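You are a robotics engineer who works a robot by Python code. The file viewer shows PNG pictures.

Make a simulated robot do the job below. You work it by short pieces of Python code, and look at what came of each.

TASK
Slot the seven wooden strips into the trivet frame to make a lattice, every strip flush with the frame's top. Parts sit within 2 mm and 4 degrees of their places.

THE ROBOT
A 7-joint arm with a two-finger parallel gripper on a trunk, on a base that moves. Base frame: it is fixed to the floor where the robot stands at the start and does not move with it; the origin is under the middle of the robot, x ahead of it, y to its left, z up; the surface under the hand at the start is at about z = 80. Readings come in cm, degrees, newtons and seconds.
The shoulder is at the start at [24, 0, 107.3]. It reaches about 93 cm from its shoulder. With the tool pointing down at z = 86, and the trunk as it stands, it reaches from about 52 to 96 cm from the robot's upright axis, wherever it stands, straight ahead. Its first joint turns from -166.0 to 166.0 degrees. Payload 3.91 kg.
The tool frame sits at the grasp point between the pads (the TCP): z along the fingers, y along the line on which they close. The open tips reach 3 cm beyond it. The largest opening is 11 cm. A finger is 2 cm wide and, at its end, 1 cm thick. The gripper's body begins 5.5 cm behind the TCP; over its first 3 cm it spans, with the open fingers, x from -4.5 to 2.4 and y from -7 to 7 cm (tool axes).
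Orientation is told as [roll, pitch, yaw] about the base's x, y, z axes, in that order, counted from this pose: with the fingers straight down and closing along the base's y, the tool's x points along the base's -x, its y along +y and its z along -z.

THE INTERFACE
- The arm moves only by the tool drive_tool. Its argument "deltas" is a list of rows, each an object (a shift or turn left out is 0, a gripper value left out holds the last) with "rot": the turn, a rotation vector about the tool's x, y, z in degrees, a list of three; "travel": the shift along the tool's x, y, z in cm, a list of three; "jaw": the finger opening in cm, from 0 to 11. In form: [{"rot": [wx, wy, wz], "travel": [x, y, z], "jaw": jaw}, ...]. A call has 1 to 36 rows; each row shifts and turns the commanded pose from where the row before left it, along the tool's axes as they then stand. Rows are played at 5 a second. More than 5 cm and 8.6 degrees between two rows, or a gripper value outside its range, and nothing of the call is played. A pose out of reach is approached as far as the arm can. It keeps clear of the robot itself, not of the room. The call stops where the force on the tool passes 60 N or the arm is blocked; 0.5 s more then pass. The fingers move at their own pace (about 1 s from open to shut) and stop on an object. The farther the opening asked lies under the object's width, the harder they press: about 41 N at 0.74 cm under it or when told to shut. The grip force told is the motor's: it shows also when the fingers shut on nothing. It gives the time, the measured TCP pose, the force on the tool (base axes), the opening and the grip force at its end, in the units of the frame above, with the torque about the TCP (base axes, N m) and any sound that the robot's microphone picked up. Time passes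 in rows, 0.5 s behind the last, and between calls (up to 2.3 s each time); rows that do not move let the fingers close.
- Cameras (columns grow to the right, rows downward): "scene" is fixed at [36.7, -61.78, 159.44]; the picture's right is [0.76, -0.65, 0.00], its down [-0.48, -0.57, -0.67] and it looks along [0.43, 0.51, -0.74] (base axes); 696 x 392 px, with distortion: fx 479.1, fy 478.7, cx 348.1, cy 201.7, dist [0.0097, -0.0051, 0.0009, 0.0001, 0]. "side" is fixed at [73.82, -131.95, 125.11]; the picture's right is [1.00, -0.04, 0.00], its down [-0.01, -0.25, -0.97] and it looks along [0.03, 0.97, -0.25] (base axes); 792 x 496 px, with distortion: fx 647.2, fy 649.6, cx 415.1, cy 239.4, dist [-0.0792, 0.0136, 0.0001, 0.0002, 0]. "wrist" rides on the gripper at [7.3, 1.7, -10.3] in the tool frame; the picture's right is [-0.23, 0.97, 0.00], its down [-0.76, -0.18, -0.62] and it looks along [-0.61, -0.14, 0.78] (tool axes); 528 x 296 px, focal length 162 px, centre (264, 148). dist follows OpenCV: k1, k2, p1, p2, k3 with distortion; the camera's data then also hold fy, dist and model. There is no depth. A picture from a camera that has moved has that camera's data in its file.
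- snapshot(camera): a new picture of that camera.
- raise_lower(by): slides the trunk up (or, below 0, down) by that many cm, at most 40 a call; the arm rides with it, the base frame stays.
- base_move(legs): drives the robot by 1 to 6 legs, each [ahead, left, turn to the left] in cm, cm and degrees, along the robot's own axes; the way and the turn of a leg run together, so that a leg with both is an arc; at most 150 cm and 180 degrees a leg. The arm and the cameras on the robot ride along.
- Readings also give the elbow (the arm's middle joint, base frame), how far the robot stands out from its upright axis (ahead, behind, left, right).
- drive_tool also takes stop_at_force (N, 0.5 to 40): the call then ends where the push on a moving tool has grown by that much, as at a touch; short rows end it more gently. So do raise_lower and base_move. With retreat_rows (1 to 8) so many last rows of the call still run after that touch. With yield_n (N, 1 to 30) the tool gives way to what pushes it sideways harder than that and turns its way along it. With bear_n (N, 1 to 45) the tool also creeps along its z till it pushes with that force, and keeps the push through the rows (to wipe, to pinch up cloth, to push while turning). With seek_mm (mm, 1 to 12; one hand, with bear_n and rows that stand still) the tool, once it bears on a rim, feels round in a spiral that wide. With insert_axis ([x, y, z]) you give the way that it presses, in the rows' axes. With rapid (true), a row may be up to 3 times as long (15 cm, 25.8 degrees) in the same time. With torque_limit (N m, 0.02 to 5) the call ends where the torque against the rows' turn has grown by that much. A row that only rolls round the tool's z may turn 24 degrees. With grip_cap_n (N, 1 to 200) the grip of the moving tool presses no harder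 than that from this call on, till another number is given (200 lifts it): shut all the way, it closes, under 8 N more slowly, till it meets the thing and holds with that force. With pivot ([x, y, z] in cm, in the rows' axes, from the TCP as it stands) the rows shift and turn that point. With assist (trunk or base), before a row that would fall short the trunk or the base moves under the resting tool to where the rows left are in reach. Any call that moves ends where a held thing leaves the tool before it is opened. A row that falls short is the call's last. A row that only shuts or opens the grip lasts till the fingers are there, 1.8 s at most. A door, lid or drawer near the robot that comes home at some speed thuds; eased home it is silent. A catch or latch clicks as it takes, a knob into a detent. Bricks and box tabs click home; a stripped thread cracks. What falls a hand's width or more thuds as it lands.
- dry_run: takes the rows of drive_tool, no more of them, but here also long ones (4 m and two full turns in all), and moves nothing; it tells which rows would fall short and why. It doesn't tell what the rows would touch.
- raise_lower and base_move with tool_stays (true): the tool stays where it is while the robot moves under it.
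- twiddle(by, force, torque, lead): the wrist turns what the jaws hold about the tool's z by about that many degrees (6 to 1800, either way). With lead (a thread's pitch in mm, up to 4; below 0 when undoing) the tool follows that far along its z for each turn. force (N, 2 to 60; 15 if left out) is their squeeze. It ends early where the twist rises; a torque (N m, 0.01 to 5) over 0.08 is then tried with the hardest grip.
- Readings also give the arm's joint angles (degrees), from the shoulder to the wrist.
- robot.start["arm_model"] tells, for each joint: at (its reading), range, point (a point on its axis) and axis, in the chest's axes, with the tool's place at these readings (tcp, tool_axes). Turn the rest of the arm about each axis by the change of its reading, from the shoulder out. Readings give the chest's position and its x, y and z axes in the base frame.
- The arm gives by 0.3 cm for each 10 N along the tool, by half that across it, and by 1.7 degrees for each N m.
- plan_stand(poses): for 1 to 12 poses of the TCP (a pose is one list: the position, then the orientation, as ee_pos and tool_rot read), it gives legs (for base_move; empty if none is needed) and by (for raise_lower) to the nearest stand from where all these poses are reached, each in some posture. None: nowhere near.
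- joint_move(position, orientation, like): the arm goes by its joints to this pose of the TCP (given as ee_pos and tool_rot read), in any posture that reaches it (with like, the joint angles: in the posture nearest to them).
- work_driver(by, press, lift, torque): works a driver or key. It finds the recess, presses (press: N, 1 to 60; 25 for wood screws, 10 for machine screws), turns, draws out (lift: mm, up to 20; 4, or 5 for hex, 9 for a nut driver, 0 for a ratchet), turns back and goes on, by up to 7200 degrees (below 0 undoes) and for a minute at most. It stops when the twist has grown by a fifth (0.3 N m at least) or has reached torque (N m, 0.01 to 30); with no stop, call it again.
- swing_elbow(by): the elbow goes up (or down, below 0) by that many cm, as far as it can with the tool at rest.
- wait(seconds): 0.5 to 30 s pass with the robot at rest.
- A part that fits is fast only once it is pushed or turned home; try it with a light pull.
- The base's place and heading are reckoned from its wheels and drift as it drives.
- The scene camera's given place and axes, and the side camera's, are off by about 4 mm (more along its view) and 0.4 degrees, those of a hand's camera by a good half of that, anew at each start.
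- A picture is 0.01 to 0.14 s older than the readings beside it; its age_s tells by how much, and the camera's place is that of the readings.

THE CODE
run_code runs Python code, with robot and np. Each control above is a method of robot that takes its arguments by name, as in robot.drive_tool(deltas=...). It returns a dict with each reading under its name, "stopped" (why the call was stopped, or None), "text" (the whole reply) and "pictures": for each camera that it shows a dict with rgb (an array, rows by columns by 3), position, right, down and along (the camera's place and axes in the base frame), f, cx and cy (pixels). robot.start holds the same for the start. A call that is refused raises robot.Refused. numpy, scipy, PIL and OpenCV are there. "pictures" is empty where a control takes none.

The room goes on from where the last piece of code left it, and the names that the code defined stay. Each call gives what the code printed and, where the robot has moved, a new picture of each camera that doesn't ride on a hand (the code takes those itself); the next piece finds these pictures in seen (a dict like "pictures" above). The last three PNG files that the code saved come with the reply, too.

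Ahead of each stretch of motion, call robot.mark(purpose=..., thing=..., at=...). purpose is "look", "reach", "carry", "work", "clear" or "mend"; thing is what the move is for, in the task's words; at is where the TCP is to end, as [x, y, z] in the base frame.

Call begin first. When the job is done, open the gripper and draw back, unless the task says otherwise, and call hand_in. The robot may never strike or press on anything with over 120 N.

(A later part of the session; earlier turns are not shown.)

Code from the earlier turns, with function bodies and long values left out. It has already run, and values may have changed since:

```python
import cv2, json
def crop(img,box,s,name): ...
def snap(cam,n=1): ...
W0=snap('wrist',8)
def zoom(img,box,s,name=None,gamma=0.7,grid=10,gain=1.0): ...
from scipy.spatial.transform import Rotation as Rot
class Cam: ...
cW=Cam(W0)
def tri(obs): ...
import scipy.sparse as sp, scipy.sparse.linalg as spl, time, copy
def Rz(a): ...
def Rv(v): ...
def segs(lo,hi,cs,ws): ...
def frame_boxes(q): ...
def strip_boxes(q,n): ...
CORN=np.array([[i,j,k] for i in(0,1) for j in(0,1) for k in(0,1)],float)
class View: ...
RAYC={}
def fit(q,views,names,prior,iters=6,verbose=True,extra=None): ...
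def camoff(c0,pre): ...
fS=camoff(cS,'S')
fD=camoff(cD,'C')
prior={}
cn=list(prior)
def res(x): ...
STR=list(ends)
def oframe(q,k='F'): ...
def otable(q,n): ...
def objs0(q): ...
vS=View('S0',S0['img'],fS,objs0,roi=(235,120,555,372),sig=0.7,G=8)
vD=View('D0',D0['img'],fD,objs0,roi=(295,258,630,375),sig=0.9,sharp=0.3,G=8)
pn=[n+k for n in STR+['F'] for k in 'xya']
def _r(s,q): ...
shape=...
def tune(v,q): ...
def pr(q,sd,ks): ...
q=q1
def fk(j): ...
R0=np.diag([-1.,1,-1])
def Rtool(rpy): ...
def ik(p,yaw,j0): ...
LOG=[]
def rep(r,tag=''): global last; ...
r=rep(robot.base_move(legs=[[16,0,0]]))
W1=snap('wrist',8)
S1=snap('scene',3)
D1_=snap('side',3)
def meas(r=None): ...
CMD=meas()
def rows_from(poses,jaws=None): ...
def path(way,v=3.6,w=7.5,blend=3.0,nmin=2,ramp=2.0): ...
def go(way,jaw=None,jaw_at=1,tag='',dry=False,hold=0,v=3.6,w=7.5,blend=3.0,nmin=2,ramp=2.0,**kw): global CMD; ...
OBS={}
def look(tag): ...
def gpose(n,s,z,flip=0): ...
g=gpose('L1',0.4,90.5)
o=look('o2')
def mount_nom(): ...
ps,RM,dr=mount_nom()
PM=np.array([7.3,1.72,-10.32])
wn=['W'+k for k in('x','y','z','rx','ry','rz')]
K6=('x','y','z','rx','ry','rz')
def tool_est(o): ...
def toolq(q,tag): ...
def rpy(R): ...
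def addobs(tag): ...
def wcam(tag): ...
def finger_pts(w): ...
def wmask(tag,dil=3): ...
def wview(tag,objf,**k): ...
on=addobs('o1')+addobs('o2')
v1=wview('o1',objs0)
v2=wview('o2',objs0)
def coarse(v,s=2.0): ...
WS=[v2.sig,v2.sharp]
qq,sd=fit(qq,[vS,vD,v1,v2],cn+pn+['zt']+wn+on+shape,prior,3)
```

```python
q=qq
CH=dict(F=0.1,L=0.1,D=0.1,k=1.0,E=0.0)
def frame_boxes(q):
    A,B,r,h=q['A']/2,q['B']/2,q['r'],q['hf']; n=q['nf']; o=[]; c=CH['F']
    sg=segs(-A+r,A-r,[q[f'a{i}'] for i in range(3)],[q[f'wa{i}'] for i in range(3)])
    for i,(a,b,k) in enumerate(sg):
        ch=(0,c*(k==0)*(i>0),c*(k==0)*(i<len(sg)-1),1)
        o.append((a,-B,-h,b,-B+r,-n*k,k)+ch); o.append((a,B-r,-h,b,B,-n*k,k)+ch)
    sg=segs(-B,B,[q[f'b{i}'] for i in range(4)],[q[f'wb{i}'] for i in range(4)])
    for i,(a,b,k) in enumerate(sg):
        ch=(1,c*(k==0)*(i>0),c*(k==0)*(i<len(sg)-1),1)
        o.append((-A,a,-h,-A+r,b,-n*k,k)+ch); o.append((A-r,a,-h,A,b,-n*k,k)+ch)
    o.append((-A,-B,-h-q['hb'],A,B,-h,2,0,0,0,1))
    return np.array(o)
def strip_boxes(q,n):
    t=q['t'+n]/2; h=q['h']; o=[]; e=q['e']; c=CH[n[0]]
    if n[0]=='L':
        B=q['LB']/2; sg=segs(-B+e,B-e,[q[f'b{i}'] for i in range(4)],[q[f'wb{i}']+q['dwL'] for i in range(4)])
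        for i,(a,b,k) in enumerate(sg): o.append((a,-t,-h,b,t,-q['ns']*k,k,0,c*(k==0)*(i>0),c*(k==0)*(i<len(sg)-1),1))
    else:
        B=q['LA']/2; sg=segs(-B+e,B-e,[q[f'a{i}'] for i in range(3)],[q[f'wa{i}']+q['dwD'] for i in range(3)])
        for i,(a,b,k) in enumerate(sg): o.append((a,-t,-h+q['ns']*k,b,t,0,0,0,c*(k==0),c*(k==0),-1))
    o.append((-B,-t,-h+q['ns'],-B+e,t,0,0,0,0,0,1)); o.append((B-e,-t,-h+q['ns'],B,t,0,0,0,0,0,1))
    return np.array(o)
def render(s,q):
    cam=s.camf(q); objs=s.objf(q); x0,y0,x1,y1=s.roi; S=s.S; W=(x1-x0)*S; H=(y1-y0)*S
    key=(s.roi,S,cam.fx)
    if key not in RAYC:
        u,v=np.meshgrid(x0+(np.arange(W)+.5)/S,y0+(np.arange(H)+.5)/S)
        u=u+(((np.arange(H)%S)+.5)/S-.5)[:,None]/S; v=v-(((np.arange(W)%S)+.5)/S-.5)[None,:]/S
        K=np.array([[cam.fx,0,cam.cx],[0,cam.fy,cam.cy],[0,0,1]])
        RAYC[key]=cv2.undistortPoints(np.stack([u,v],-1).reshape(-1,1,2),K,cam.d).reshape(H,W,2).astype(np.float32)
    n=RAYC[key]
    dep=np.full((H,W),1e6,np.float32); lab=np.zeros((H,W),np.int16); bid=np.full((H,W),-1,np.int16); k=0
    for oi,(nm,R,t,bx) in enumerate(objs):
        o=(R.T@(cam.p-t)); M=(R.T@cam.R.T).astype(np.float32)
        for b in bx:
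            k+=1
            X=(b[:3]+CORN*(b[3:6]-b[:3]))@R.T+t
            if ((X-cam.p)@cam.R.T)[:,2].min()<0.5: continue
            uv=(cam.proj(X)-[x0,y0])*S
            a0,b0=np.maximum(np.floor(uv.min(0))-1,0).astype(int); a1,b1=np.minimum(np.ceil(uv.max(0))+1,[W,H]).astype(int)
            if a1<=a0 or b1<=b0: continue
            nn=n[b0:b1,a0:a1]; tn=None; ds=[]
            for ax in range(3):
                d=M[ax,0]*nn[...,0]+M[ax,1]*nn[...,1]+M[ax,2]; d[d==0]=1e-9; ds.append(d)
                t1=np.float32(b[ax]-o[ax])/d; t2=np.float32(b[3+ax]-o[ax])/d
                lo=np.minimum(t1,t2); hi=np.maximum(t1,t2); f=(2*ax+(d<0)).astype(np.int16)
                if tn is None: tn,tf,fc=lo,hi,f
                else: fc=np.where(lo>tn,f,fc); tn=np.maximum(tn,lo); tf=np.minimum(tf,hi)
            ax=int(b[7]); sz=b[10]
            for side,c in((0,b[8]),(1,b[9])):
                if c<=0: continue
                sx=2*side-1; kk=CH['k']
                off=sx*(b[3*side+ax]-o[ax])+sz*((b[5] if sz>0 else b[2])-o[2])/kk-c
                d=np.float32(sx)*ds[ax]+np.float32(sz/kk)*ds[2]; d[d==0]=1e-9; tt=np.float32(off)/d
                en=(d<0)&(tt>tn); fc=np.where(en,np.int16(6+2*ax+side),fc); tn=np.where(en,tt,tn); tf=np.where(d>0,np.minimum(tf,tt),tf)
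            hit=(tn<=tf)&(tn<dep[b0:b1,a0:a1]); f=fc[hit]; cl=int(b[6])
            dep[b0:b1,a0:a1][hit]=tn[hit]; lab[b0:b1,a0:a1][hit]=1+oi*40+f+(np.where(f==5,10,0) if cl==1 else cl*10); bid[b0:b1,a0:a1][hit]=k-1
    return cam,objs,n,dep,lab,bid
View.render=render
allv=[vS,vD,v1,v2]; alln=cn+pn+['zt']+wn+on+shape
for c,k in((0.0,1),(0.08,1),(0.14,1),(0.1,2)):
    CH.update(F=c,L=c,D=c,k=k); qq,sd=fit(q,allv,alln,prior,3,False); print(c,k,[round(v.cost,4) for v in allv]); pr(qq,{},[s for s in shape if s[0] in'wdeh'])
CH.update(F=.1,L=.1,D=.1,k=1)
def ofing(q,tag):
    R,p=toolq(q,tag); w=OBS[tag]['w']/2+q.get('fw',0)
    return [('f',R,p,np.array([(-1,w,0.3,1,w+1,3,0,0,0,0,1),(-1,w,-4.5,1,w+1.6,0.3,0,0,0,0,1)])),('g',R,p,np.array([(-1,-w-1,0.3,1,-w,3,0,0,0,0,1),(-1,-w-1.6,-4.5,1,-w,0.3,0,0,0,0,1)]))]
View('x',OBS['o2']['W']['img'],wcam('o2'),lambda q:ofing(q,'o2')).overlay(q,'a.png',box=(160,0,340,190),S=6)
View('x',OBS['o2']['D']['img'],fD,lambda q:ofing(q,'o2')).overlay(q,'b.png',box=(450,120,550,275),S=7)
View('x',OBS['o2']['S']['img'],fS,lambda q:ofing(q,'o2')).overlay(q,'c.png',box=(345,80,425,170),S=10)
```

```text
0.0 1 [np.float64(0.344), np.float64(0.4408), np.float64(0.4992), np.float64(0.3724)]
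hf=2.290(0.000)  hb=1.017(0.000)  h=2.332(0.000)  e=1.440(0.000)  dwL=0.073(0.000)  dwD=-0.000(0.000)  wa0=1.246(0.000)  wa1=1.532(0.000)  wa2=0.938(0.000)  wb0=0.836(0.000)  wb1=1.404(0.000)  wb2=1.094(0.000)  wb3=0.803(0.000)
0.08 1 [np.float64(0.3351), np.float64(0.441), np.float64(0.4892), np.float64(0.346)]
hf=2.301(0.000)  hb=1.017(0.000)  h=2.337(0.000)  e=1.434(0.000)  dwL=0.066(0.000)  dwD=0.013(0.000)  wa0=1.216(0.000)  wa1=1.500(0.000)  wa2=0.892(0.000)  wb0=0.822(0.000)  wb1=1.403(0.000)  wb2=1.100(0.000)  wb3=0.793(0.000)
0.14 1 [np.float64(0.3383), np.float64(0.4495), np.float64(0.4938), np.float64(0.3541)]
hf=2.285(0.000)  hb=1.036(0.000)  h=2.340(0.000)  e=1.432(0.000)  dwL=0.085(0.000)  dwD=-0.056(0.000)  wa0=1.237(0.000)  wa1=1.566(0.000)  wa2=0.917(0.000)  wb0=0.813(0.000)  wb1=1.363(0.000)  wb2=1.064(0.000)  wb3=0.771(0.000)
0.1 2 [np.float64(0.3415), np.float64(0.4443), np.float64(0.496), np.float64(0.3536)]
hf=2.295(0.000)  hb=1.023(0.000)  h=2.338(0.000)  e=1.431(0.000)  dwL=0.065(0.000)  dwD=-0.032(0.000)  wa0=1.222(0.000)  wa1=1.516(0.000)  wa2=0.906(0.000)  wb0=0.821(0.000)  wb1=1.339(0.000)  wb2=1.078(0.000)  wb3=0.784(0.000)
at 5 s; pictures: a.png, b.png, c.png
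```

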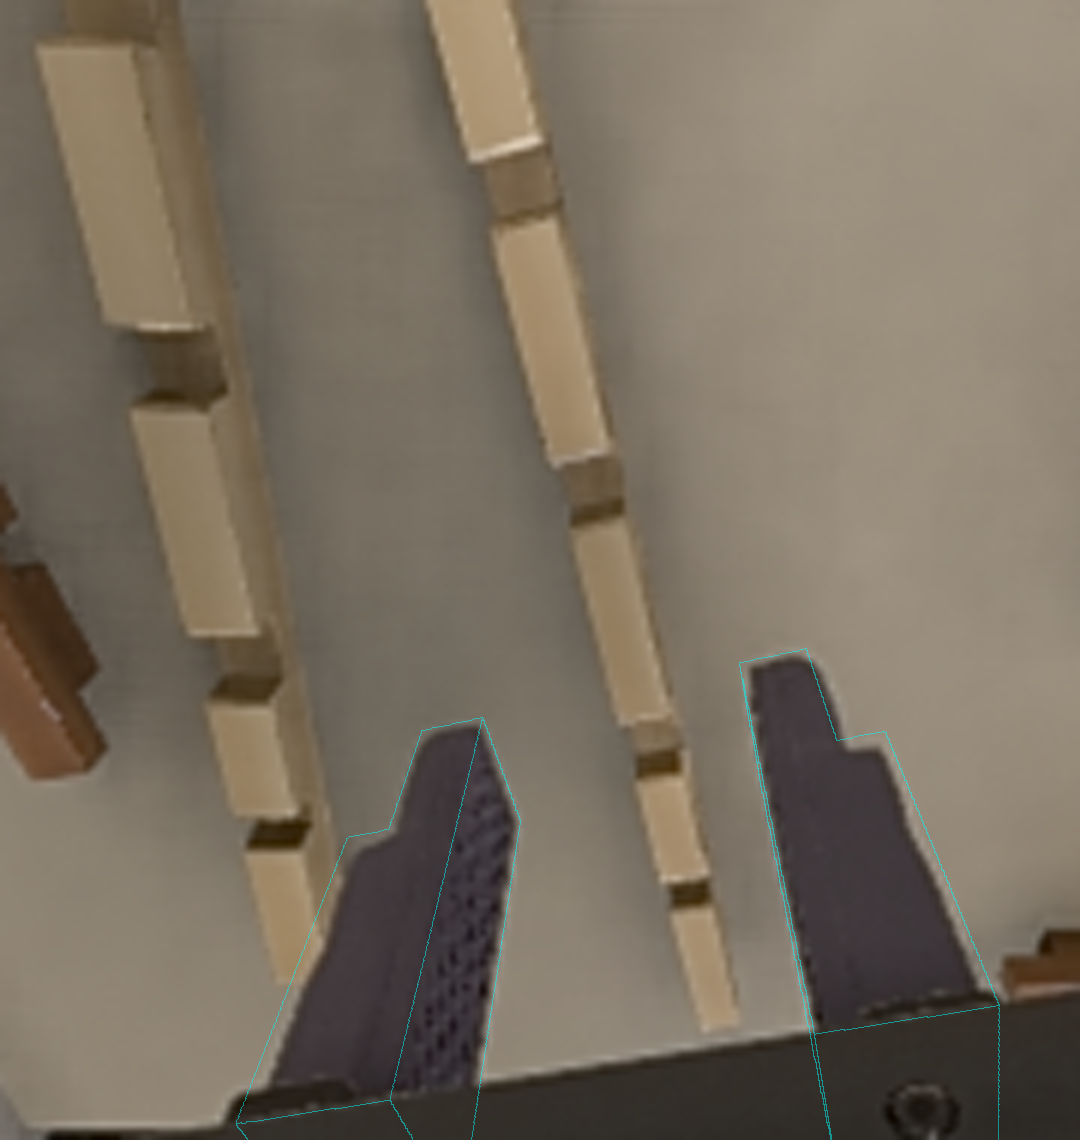

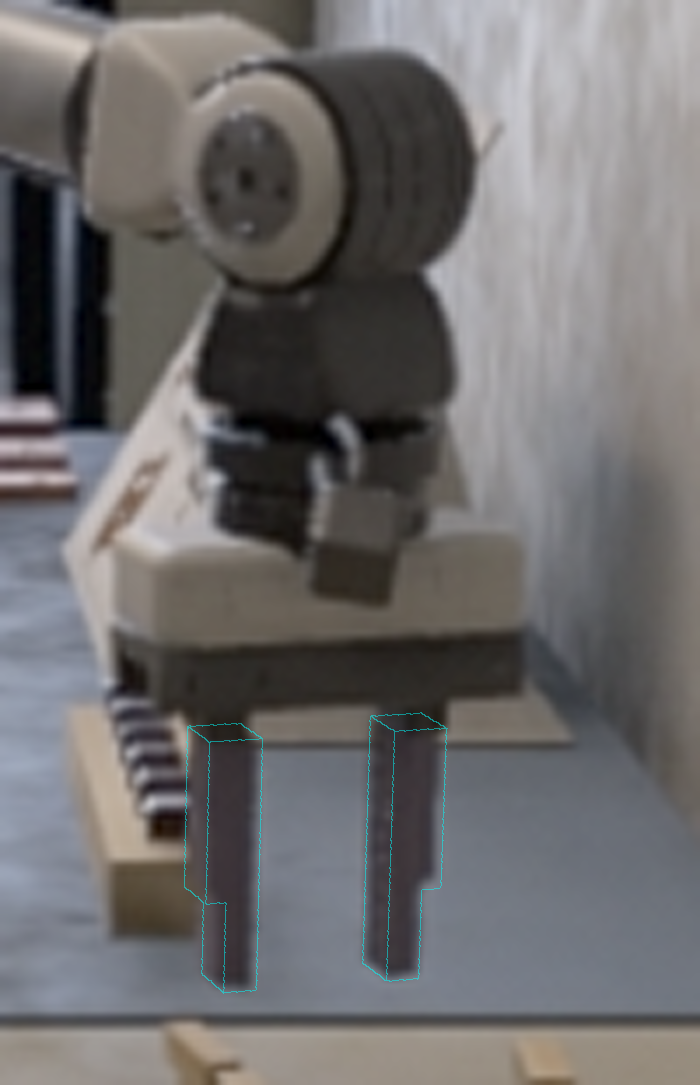

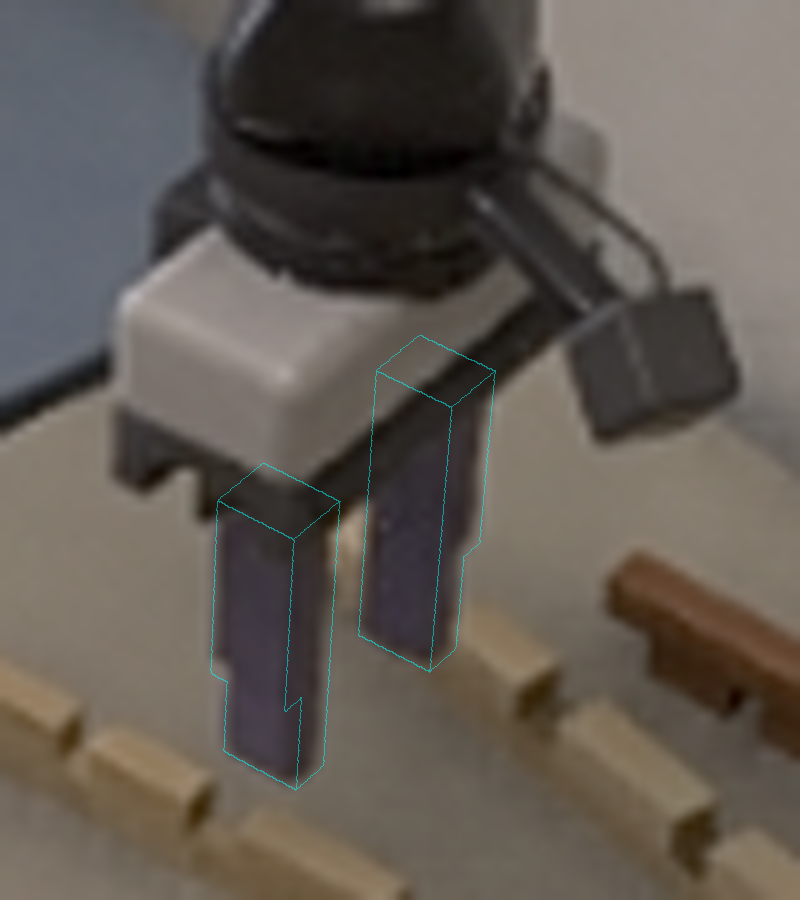

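```python
CH.update(F=.08,L=.08,D=.08,k=1)
q,sd=fit(q,allv,alln,prior,3,False)
def truepose(tag):
    R,p=toolq(q,tag); e=rpy(R); e[2]=(e[2]-OBS[tag]['cmd'][5]+180)%360-180+OBS[tag]['cmd'][5]; return np.r_[p,e]
CMD=truepose('o2'); print(CMD)
g=gpose('L1',0.4,83.6); print(g)
go([g],jaw=3.0,v=2.5,tag='atL1')
if last['stopped'] is None and abs(last['force'][2])<4:
    rep(robot.drive_tool(deltas=[dict(jaw=0.0)]),'grip')
o=look('o3')
zoom(o['W']['img'],(0,0,528,296),2.5,'a.png',grid=20)
```

```text
[ 94.509  -4.685  90.48   -0.076   0.089 100.863]
[ 94.587  -4.616  83.6     0.      0.    100.706]
atL1 t 6.7 [94.48, -4.56, 83.62] [-0.1, 0.1, 100.9] F [-0.2, 0.8, -0.2] M [-0.03, 0.03, 0.0] w 3.04 0.1 stop None
    ['joint angles: [-40.1, 98.9, 103.2, 92.6, 81.5, 76.4, 28.6]', "joints allow a turn about the tool's z of: [140.0, -210.0]"]
    meas-cmd [-0.107  0.056  0.02  -0.1    0.1    0.194]
grip t 7.5 [94.45, -4.56, 83.61] [0.2, -0.2, 100.9] F [0.3, 0.6, -0.5] M [-0.05, 0.01, -0.01] w 1.0 41.5 stop None
    ['mean force: [-0.39, -0.13, 0.26]', 'joint angles: [-39.8, 99.0, 103.3, 92.3, 81.3, 76.8, 28.7]', "joints allow a turn about the tool's z of: [140.0, -210.0]"]
at 8 s; pictures: scene, side, a.png
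```

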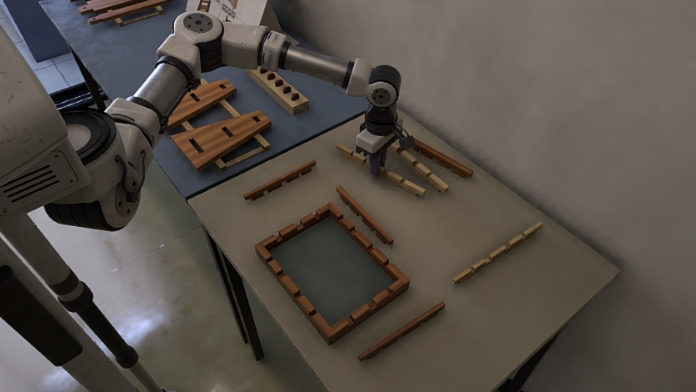

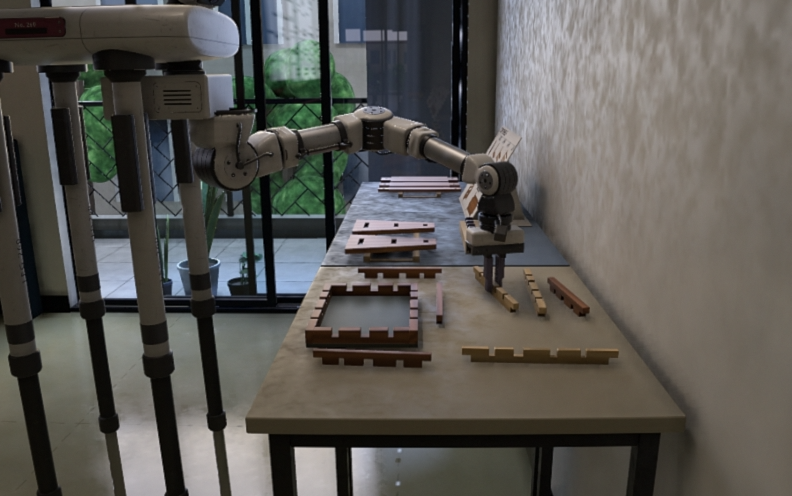

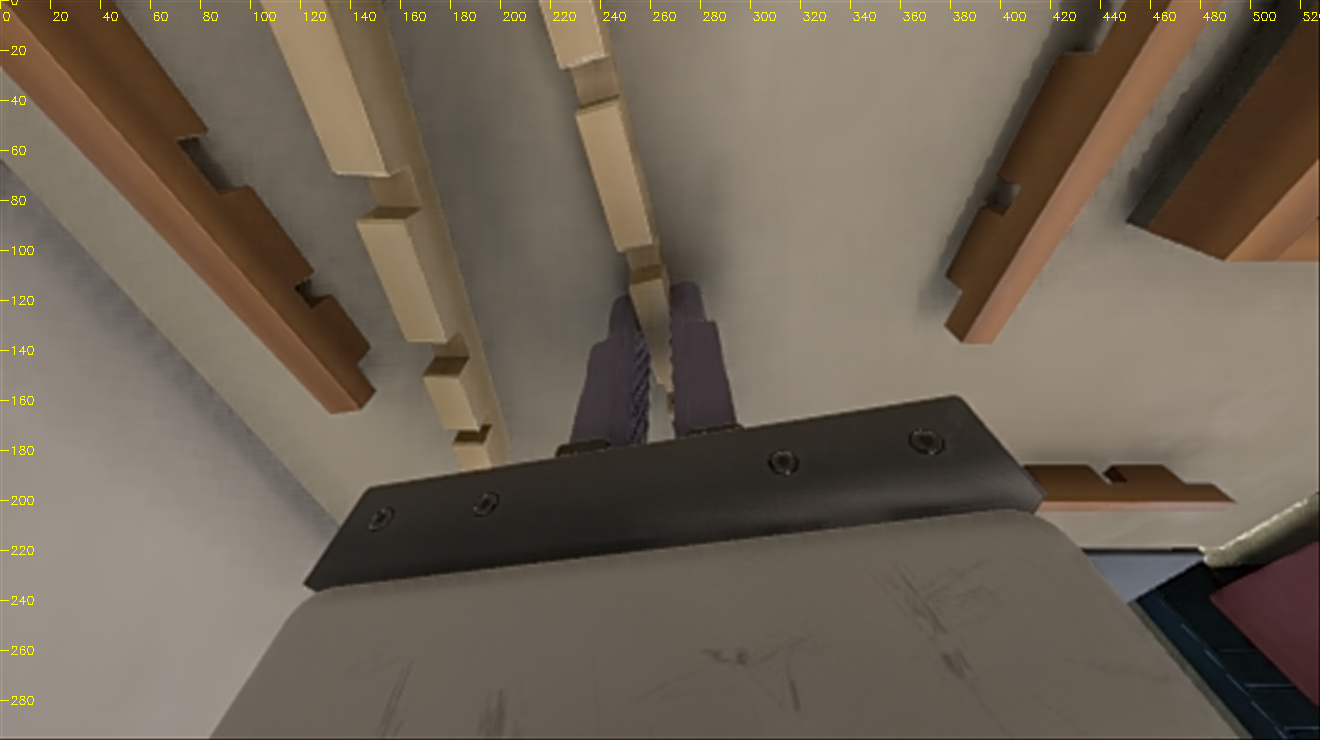

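```python
def slotpose(n,i,F='F'):
    R=Rz(q[F+'a']); loc=np.array([q[f'a{i}'],0,0]) if n[0]=='L' else np.array([0,q[f'b{i}'],0])
    return np.array([q[F+'x'],q[F+'y'],q['zt']+q['hf']+q['hb']])+R@loc, q[F+'a']+(90 if n[0]=='L' else 0)
def over(n,i,s,z,F='F'):
    c,a=slotpose(n,i,F); p=c+Rz(a)@[s,0,0]; return np.array([p[0],p[1],z,0,0,a])
on+=addobs('o3'); CMD=truepose('o3'); print(CMD)
t_=over('L1',0,0.45,87.4)
robot.mark(purpose='carry',thing='medium light wooden strip',at=[float(t_[0]),float(t_[1]),84.6])
up=CMD.copy(); up[2]=90.5; up[3:5]=0; u2=t_.copy(); u2[2]=90.5
go([up,u2,t_],dry=True)
go([up,u2,t_],tag='hoverL1',v=3.2); o=look('o4')
zoom(o['W']['img'],(0,0,528,296),2.5,'a.png',grid=20)
zoom(o['D']['img'],(290,220,460,375),6,'b.png'); zoom(o['S']['img'],(230,170,430,360),5,'c.png')
```

```text
[ 94.539  -4.546  83.628   0.196  -0.188 100.824]
14 every row is in reach
hoverL1 t 11.0 [64.21, -18.4, 87.31] [-0.3, 0.1, 87.4] F [-0.3, -0.6, -0.6] M [-0.01, 0.02, -0.04] w 0.99 41.0 stop None
    ['joint angles: [-33.0, 106.0, 94.6, 141.4, 83.8, 74.8, -14.5]', "joints allow a turn about the tool's z of: [180.0, -160.0]"]
    meas-cmd [-0.124  0.085 -0.09  -0.3    0.1   -0.285]
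at 11 s; pictures: scene, side, a.png, b.png, c.png
```

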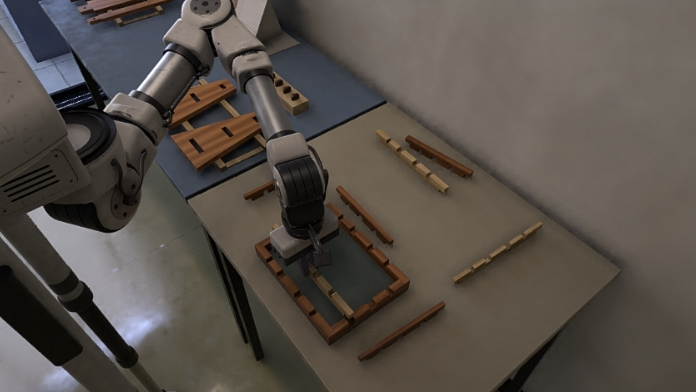

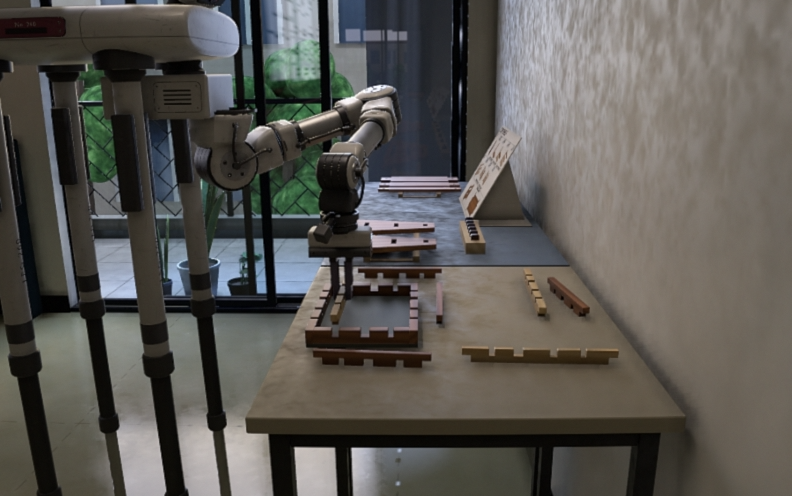

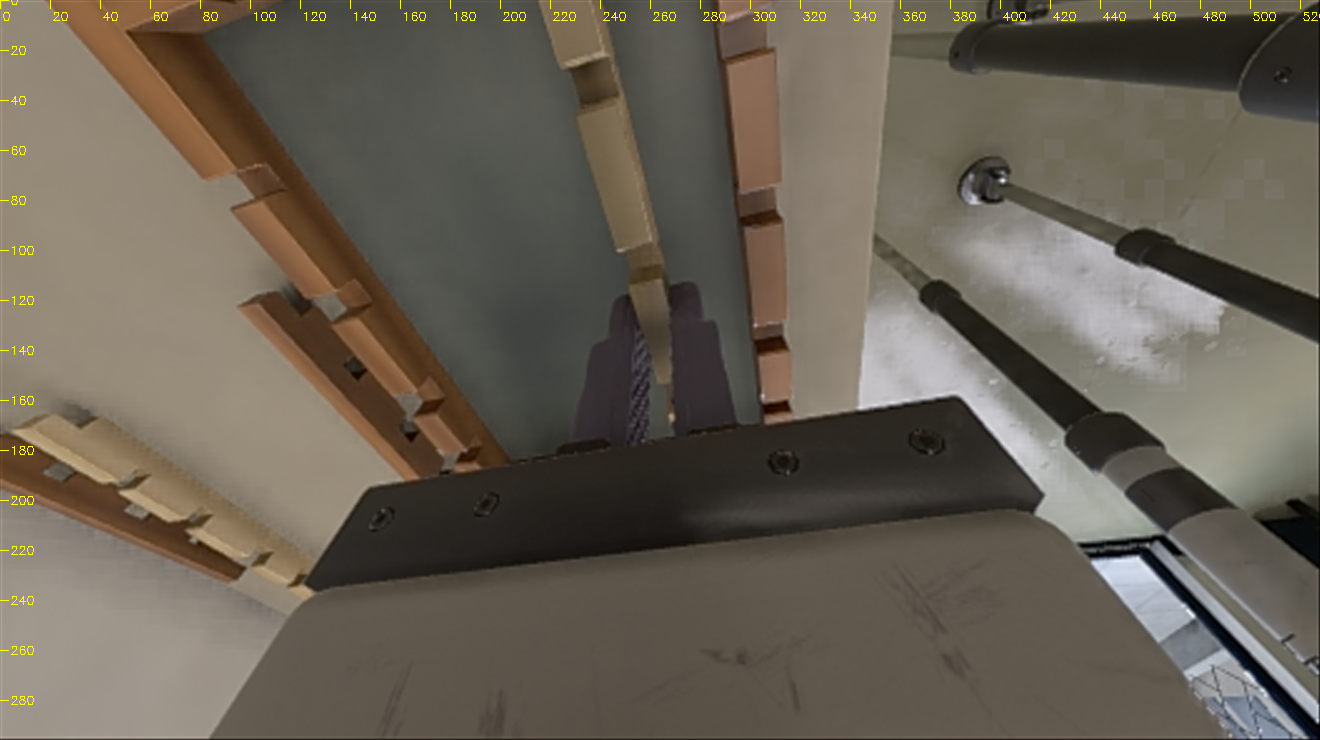

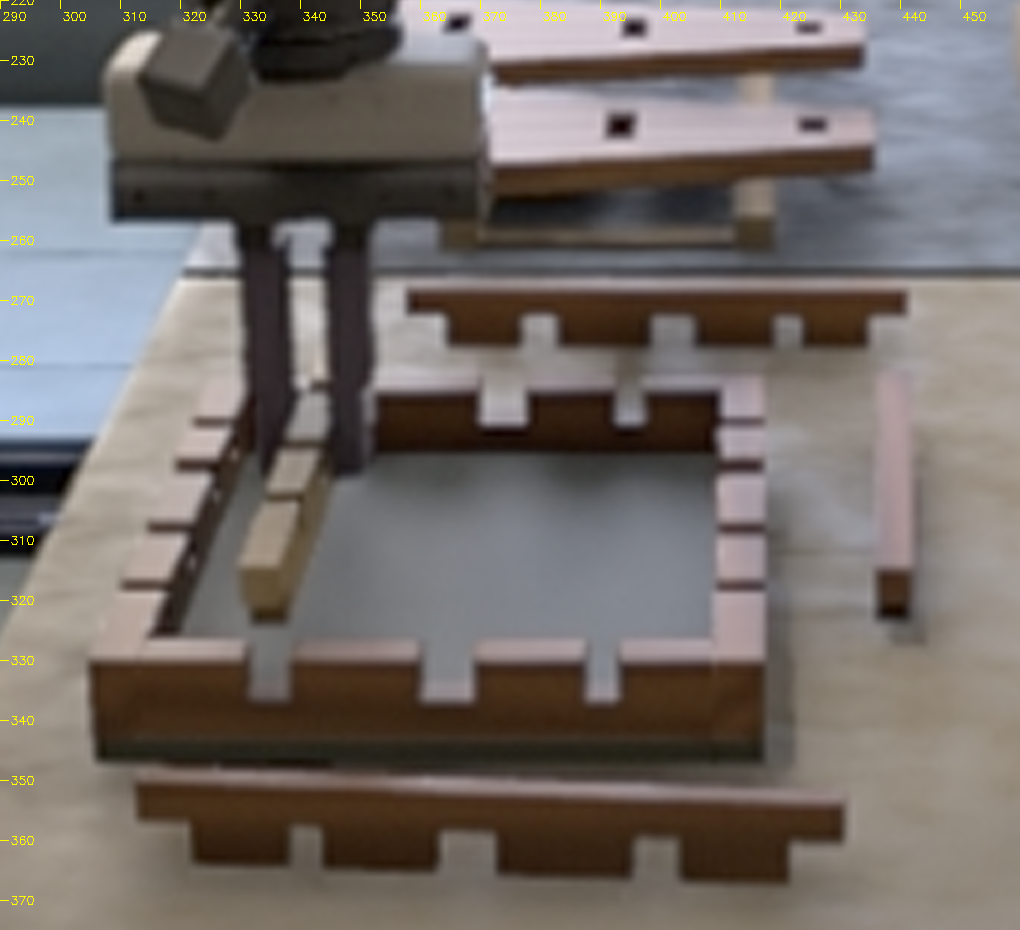

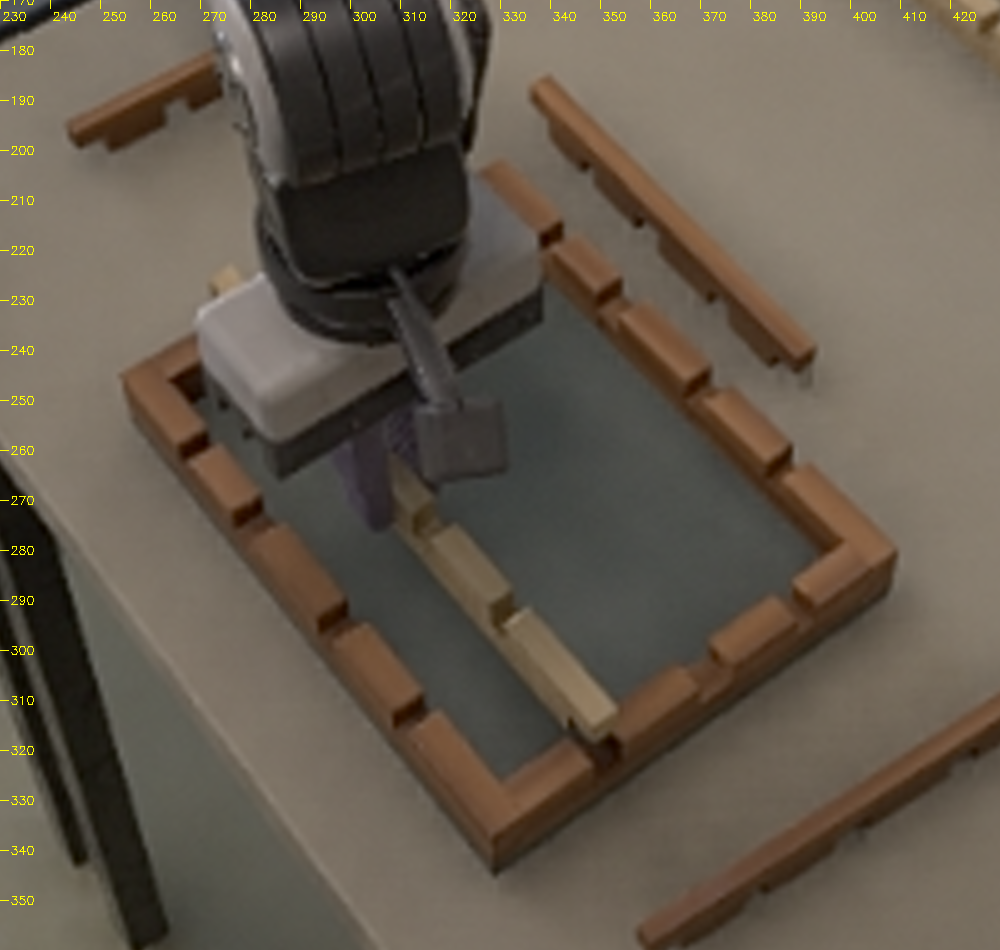

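```python
SLOT=dict(L1=0,L2=1,L3=2,D1=0,D3=1,D2=2,D4=3)
def oheld(q,n,tag):
    R,p=toolq(q,tag); Rb=R@R0.T
    return (n,Rb@Rv([q['H'+n+'r'+k] for k in'xyz']),p+Rb@np.array([q['H'+n+k] for k in'xyz']),strip_boxes(q,n))
def slotRT(q,n,F='F'):
    i=SLOT[n]; loc=np.array([q[f'a{i}'],0,0]) if n[0]=='L' else np.array([0,q[f'b{i}'],0])
    return Rz(q[F+'a']+(90 if n[0]=='L' else 0)),np.array([q[F+'x'],q[F+'y'],q['zt']+q['hf']+q['hb']])+Rz(q[F+'a'])@loc
def oplaced(q,n,F='F'):
    R,t=slotRT(q,n,F)
    return (n,R@Rv([q['P'+n+'r'+k] for k in'xyz']),t+R@np.array([q['P'+n+k] for k in'xyz']),strip_boxes(q,n))
for n in STR:
    for k in K6: q['P'+n+k]=0.; prior['P'+n+k]=(0,0.5 if k[0]=='r' else 0.2)
def mkobj(state,tag,F='F'):
    state=dict(state)
    def f(q): return [oframe(q,F)]+[otable(q,n) if s=='t' else oheld(q,n,tag) if s=='h' else oplaced(q,n,F) for n,s in state.items()]
    return f
def addheld(n,s):
    for k,m,sd_ in zip(K6,(-s,0,q['zt']+q['h']-83.6,0,0,0),(0.3,0.02,0.3,0.3,1.0,0.15)): q['H'+n+k]=m; prior['H'+n+k]=(m,sd_)
    return ['H'+n+k for k in K6]
CHEST=np.array([29.85,0,107.3])
SPH=np.random.RandomState(0).randn(150,3); SPH/=np.linalg.norm(SPH,axis=1)[:,None]
def fmask(tag,camf,shape_):
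    m=np.zeros(shape_,np.uint8); c=camf(q); R,p=toolq(q,tag); L=[X@R.T+p for X in finger_pts(OBS[tag]['w'])]
    for b in[(-2.6,-5.8,-11.5,2.6,5.8,-5.4),(-4.8,-4,-11,0,4,-6),(5.8,0,-13,9.8,3.6,-9)]:
        b=np.array(b); L.append((b[:3]+CORN*(b[3:]-b[:3]))@R.T+p)
    T=lambda x:R@np.array(x)+p
    J=fk(OBS[tag]['j'])[2]+CHEST
    for a,b,r in[(T([0,0,-12]),T([0,0,-20]),5.2),(T([0,0,-20.5]),T([0,0,-20.5]),6.5),(T([3,1,-14]),T([8,1.8,-12]),2),(J[5],J[3],5.5),(J[3],J[1],7)]: L.append(np.r_[a+SPH*r,b+SPH*r])
    for X in L: cv2.fillConvexPoly(m,cv2.convexHull(np.round(c.proj(X)-.5).astype(np.int32)),1)
    return cv2.dilate(m,np.ones((3,3),np.uint8))==0
def fviews(tag,objf):
    a=copy.copy(vS); a.name='S'+tag; a.img=OBS[tag]['S']['img']; a.objf=objf; a.mask=fmask(tag,fS,a.img.shape[:2])
    b=copy.copy(vD); b.name='D'+tag; b.img=OBS[tag]['D']['img']; b.objf=objf; b.mask=fmask(tag,fD,b.img.shape[:2])&vD.mask
    return [a,b]
def relerr(q,n,tag,F='F'):
    _,R,t,_=oheld(q,n,tag); Rs,ts=slotRT(q,n,F)
    return np.r_[Rs.T@(t-ts),np.degrees(Rot.from_matrix(Rs.T@R).as_rotvec())]
state={n:'t' for n in STR}; state['L1']='h'
hn=addheld('L1',0.45); o4=addobs('o4'); on+=o4
v3=wview('o3',mkobj(state,'o3')); v4=wview('o4',mkobj(state,'o4')); f4=fviews('o4',mkobj(state,'o4'))
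q,sd=fit(q,[coarse(v3),coarse(v4)],on[-12:]+hn,prior,4)
allv=[vS,vD,v1,v2,v3,v4]+f4; alln=cn+pn+['zt']+wn+on+shape+hn
q,sd=fit(q,allv,alln,prior,6)
for ks in(shape,cn+['zt'],pn,wn,on,hn): pr(q,sd,ks)
print('err',relerr(q,'L1','o4'))
for vs in([v4],f4):
    qq,_=fit(q,vs,o4+hn,prior,4,False); print(relerr(qq,'L1','o4'))
for t in('o2','o3','o4'): print(truepose(t),OBS[t]['m'],OBS[t]['cmd'])
v4.show('a.png',2,box=(0,0,528,200)); f4[0].overlay(q,'b.png',box=(240,190,420,350),S=6); f4[1].overlay(q,'c.png',box=(295,260,440,370),S=7)
```

```text
0 [np.float64(2.03), np.float64(1.59)] HL1rx 0.903
1 [np.float64(1.82), np.float64(1.46)] HL1rx 0.187
2 [np.float64(1.81), np.float64(1.46)] HL1ry 0.589
3 [np.float64(1.8), np.float64(1.45)] HL1ry 0.487
0 [np.float64(2.66), np.float64(3.32), np.float64(3.5), np.float64(2.72), np.float64(2.85), np.float64(3.5), np.float64(2.6), np.float64(3.32)] HL1ry 0.439
1 [np.float64(2.66), np.float64(3.35), np.float64(3.5), np.float64(2.72), np.float64(2.46), np.float64(3.24), np.float64(2.56), np.float64(3.27)] o4ry 0.022
2 [np.float64(2.66), np.float64(3.36), np.float64(3.5), np.float64(2.73), np.float64(2.41), np.float64(3.18), np.float64(2.55), np.float64(3.26)] HL1ry 0.151
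3 [np.float64(2.66), np.float64(3.36), np.float64(3.5), np.float64(2.73), np.float64(2.4), np.float64(3.16), np.float64(2.55), np.float64(3.26)] HL1ry 0.056
4 [np.float64(2.66), np.float64(3.37), np.float64(3.5), np.float64(2.72), np.float64(2.4), np.float64(3.16), np.float64(2.56), np.float64(3.25)] HL1ry 0.015
5 [np.float64(2.66), np.float64(3.36), np.float64(3.5), np.float64(2.73), np.float64(2.4), np.float64(3.16), np.float64(2.56), np.float64(3.25)] HL1ry 0.011
A=18.785(0.024)  B=24.796(0.032)  r=1.391(0.003)  hf=2.321(0.006)  nf=1.220(0.004)  hb=1.009(0.006)  h=2.340(0.004)  ns=1.201(0.003)  e=1.436(0.005)  LA=18.753(0.025)  LB=24.779(0.034)  dwL=0.052(0.005)  dwD=0.013(0.008)  a0=-4.414(0.007)  a1=0.582(0.003)  a2=4.894(0.007)  wa0=1.212(0.010)  wa1=1.510(0.008)  wa2=0.897(0.008)  b0=7.648(0.011)  b1=3.439(0.006)  b2=-2.173(0.005)  b3=-6.870(0.009)  wb0=0.810(0.006)  wb1=1.428(0.008)  wb2=1.116(0.006)  wb3=0.799(0.005)  tL1=1.106(0.003)  tL2=1.393(0.003)  tL3=0.824(0.008)  tD1=0.805(0.010)  tD2=1.087(0.004)  tD3=1.387(0.003)  tD4=0.807(0.009)
Sx=0.269(0.093)  Srx=-0.254(0.017)  Sy=-0.089(0.112)  Sry=0.071(0.042)  Sz=0.241(0.176)  Srz=0.241(0.044)  Cx=-0.175(0.135)  Crx=-0.042(0.007)  Cy=0.152(0.147)  Cry=-0.015(0.057)  Cz=-0.036(0.197)  Crz=-0.136(0.016)  zt=80.050(0.152)
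L1x=94.673(0.032)  L1y=-5.006(0.045)  L1a=100.713(0.062)  L2x=102.492(0.037)  L2y=-7.318(0.048)  L2a=85.596(0.062)  L3x=96.866(0.050)  L3y=-37.948(0.075)  L3a=174.438(0.063)  D1x=75.207(0.035)  D1y=6.742(0.042)  D1a=-2.707(0.068)  D2x=82.656(0.031)  D2y=-13.124(0.052)  D2a=85.578(0.061)  D3x=108.480(0.043)  D3y=-10.770(0.052)  D3a=96.984(0.064)  D4x=70.160(0.049)  D4y=-37.772(0.080)  D4a=173.372(0.066)  Fx=68.747(0.039)  Fy=-19.087(0.061)  Fa=-2.319(0.059)
Wx=0.376(0.056)  Wy=0.097(0.023)  Wz=-0.131(0.150)  Wrx=0.131(0.040)  Wry=0.016(0.041)  Wrz=0.145(0.065)
o1x=0.016(0.045)  o1y=0.045(0.043)  o1z=-0.032(0.036)  o1rx=-0.087(0.043)  o1ry=0.066(0.046)  o1rz=-0.032(0.041)  o2x=-0.039(0.030)  o2y=0.005(0.031)  o2z=0.029(0.026)  o2rx=-0.012(0.044)  o2ry=0.006(0.041)  o2rz=-0.006(0.039)  o3x=-0.003(0.030)  o3y=-0.007(0.031)  o3z=-0.004(0.028)  o3rx=0.015(0.042)  o3ry=0.064(0.040)  o3rz=0.021(0.040)  o4x=0.023(0.037)  o4y=-0.039(0.035)  o4z=0.011(0.027)  o4rx=0.049(0.043)  o4ry=-0.028(0.041)  o4rz=-0.004(0.040)
HL1x=-0.502(0.049)  HL1y=0.009(0.018)  HL1z=-1.257(0.150)  HL1rx=-0.473(0.105)  HL1ry=0.593(0.111)  HL1rz=-0.020(0.073)
err [-0.073  0.062  2.672 -0.823  0.652 -0.247]
[-0.073  0.071  2.684 -0.887  0.766 -0.18 ]
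[-0.062  0.089  2.75  -0.523  0.207 -0.143]
[ 94.464  -4.675  90.471  -0.1     0.138 100.851] [ 94.5   -4.73  90.43  -0.1    0.1  100.9 ] [ 94.334  -4.712  90.5     0.      0.    100.793]
[ 94.536  -4.553  83.625   0.257  -0.215 100.844] [ 94.45  -4.56  83.61   0.2   -0.2  100.9 ] [ 94.587  -4.616  83.6     0.      0.    100.706]
[ 64.297 -18.477  87.309  -0.351   0.057  87.455] [ 64.21 -18.4   87.31  -0.3    0.1   87.4 ] [ 64.334 -18.485  87.4     0.      0.     87.685]
at 11 s; pictures: a.png, b.png, c.png
```

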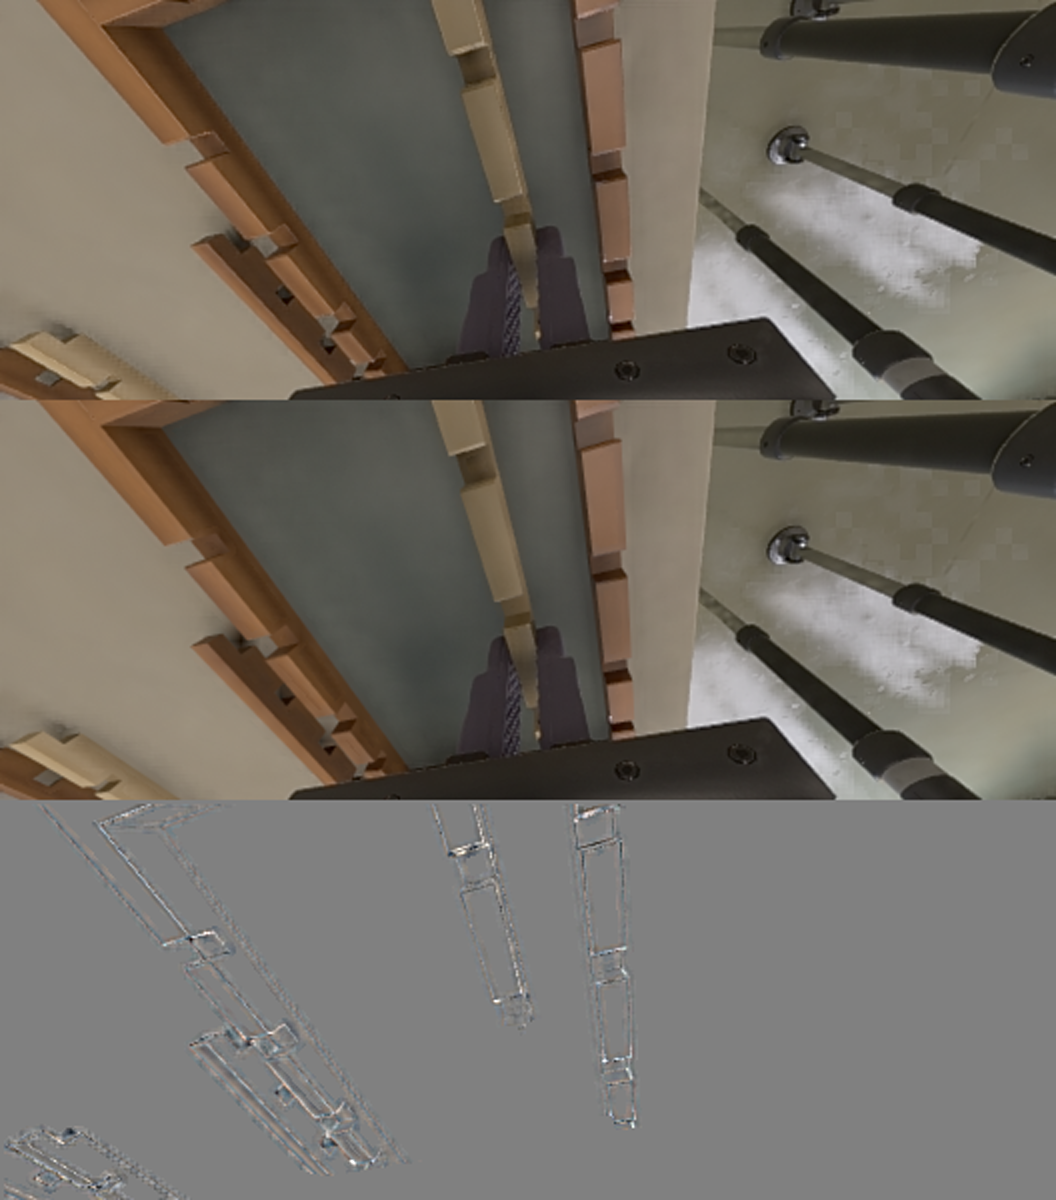

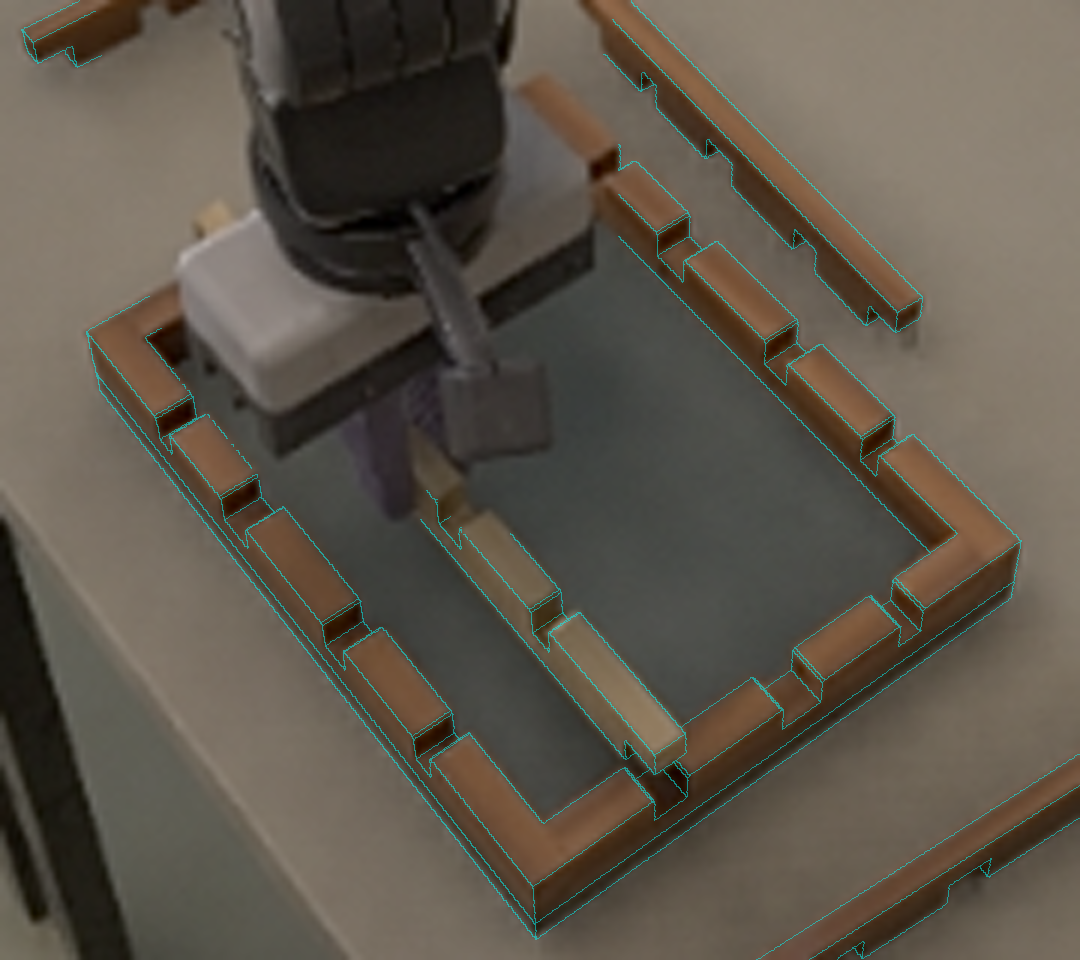

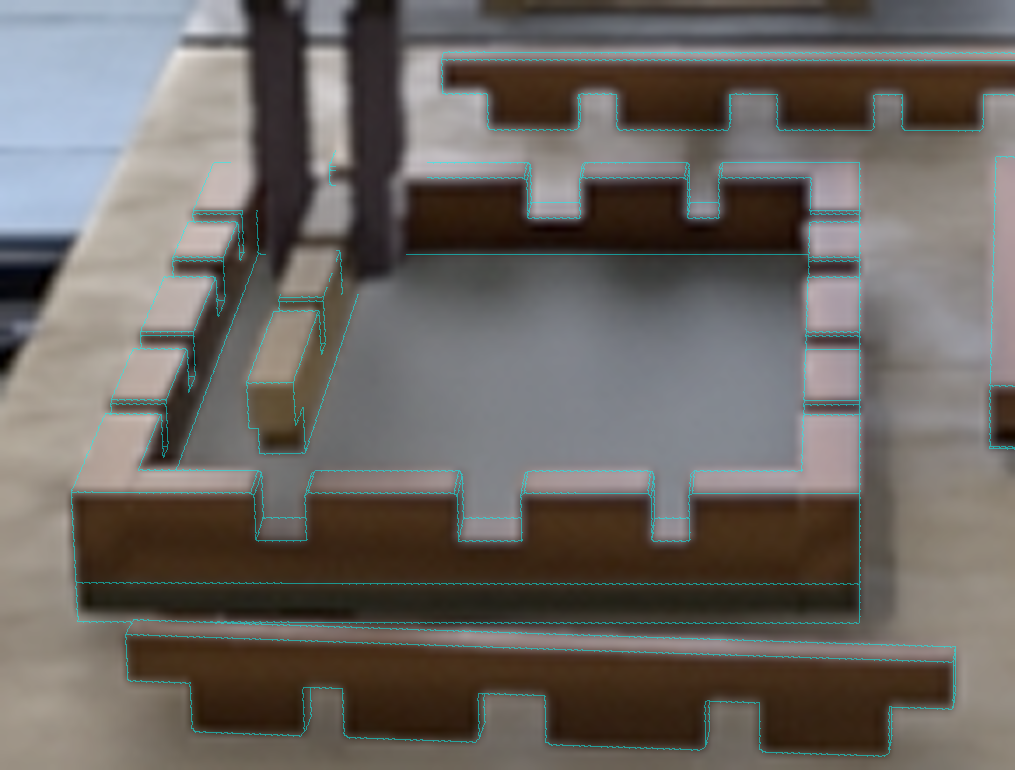

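```python
def heldprior(n,gtag):
    tp=truepose(gtag); prior['H'+n+'rx']=(0,0.06); prior['H'+n+'ry']=(-tp[4]*0.7,0.06); prior['H'+n+'z']=(q['zt']+q['h']-tp[2],0.1)
heldprior('L1','o3')
q,sd=fit(q,allv,alln,prior,3,False); pr(q,sd,hn+wn); print(relerr(q,'L1','o4'))
def toolfor(n,dz,F='F',dx=0,dy=0,da=0):
    Rs,ts=slotRT(q,n,F); ts=ts+Rs@[dx,dy,dz]; Rb=Rs@Rz(da)@Rv([q['H'+n+'r'+k] for k in'xyz']).T
    p=ts-Rb@np.array([q['H'+n+k] for k in'xyz']); return np.r_[p,rpy(Rb@R0)]
CMD=truepose('o4'); t_=toolfor('L1',1.45); print(CMD,t_)
go([t_],v=0.6,ramp=1,tag='mouthL1'); o=look('o5')
def check(tag,n,F='F',extra=[],show=True,fixed=True):
    global q,vw,vf
    ns=addobs(tag); of=mkobj(state,tag,F); vw=wview(tag,of); vf=fviews(tag,of) if fixed else []
    q,_=fit(q,[coarse(vw)],ns,prior,2,False)
    q,sd=fit(q,[vw]+vf,ns+extra,prior,5,False)
    print('rms',[round(v.rms,2) for v in [vw]+vf],'true',truepose(tag),'true-cmd',truepose(tag)-OBS[tag]['cmd'])
    if extra: pr(q,sd,extra)
    if n: print('ERR',relerr(q,n,tag,F))
check('o5','L1')
```

```text
HL1x=-0.506(0.049)  HL1y=0.010(0.018)  HL1z=-1.233(0.087)  HL1rx=-0.105(0.053)  HL1ry=0.223(0.053)  HL1rz=0.008(0.072)  Wx=0.383(0.056)  Wy=0.087(0.023)  Wz=-0.111(0.088)  Wrx=0.090(0.039)  Wry=-0.015(0.039)  Wrz=0.152(0.065)
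[-0.075  0.065  2.715 -0.494  0.317 -0.212]
[ 64.296 -18.473  87.311  -0.389   0.093  87.455] [ 64.372 -18.408  86.049   0.105  -0.223  87.666]
mouthL1 t 12.1 [64.26, -18.4, 86.05] [0.0, -0.2, 87.4] F [-0.8, -0.3, -0.4] M [0.0, 0.0, 0.01] w 0.99 40.7 stop None
    ['joint angles: [-32.2, 105.1, 97.0, 141.1, 85.6, 74.1, -14.8]', "joints allow a turn about the tool's z of: [180.0, -160.0]"]
    meas-cmd [-0.112  0.008  0.001 -0.105  0.023 -0.266]
rms [np.float64(3.0), np.float64(2.58), np.float64(3.29)] true [ 64.337 -18.462  86.026   0.016  -0.2    87.49 ] true-cmd [-0.036 -0.055 -0.023 -0.089  0.023 -0.177]
ERR [-0.056  0.033  1.427 -0.089  0.023 -0.177]
at 12 s; pictures: scene, side
```

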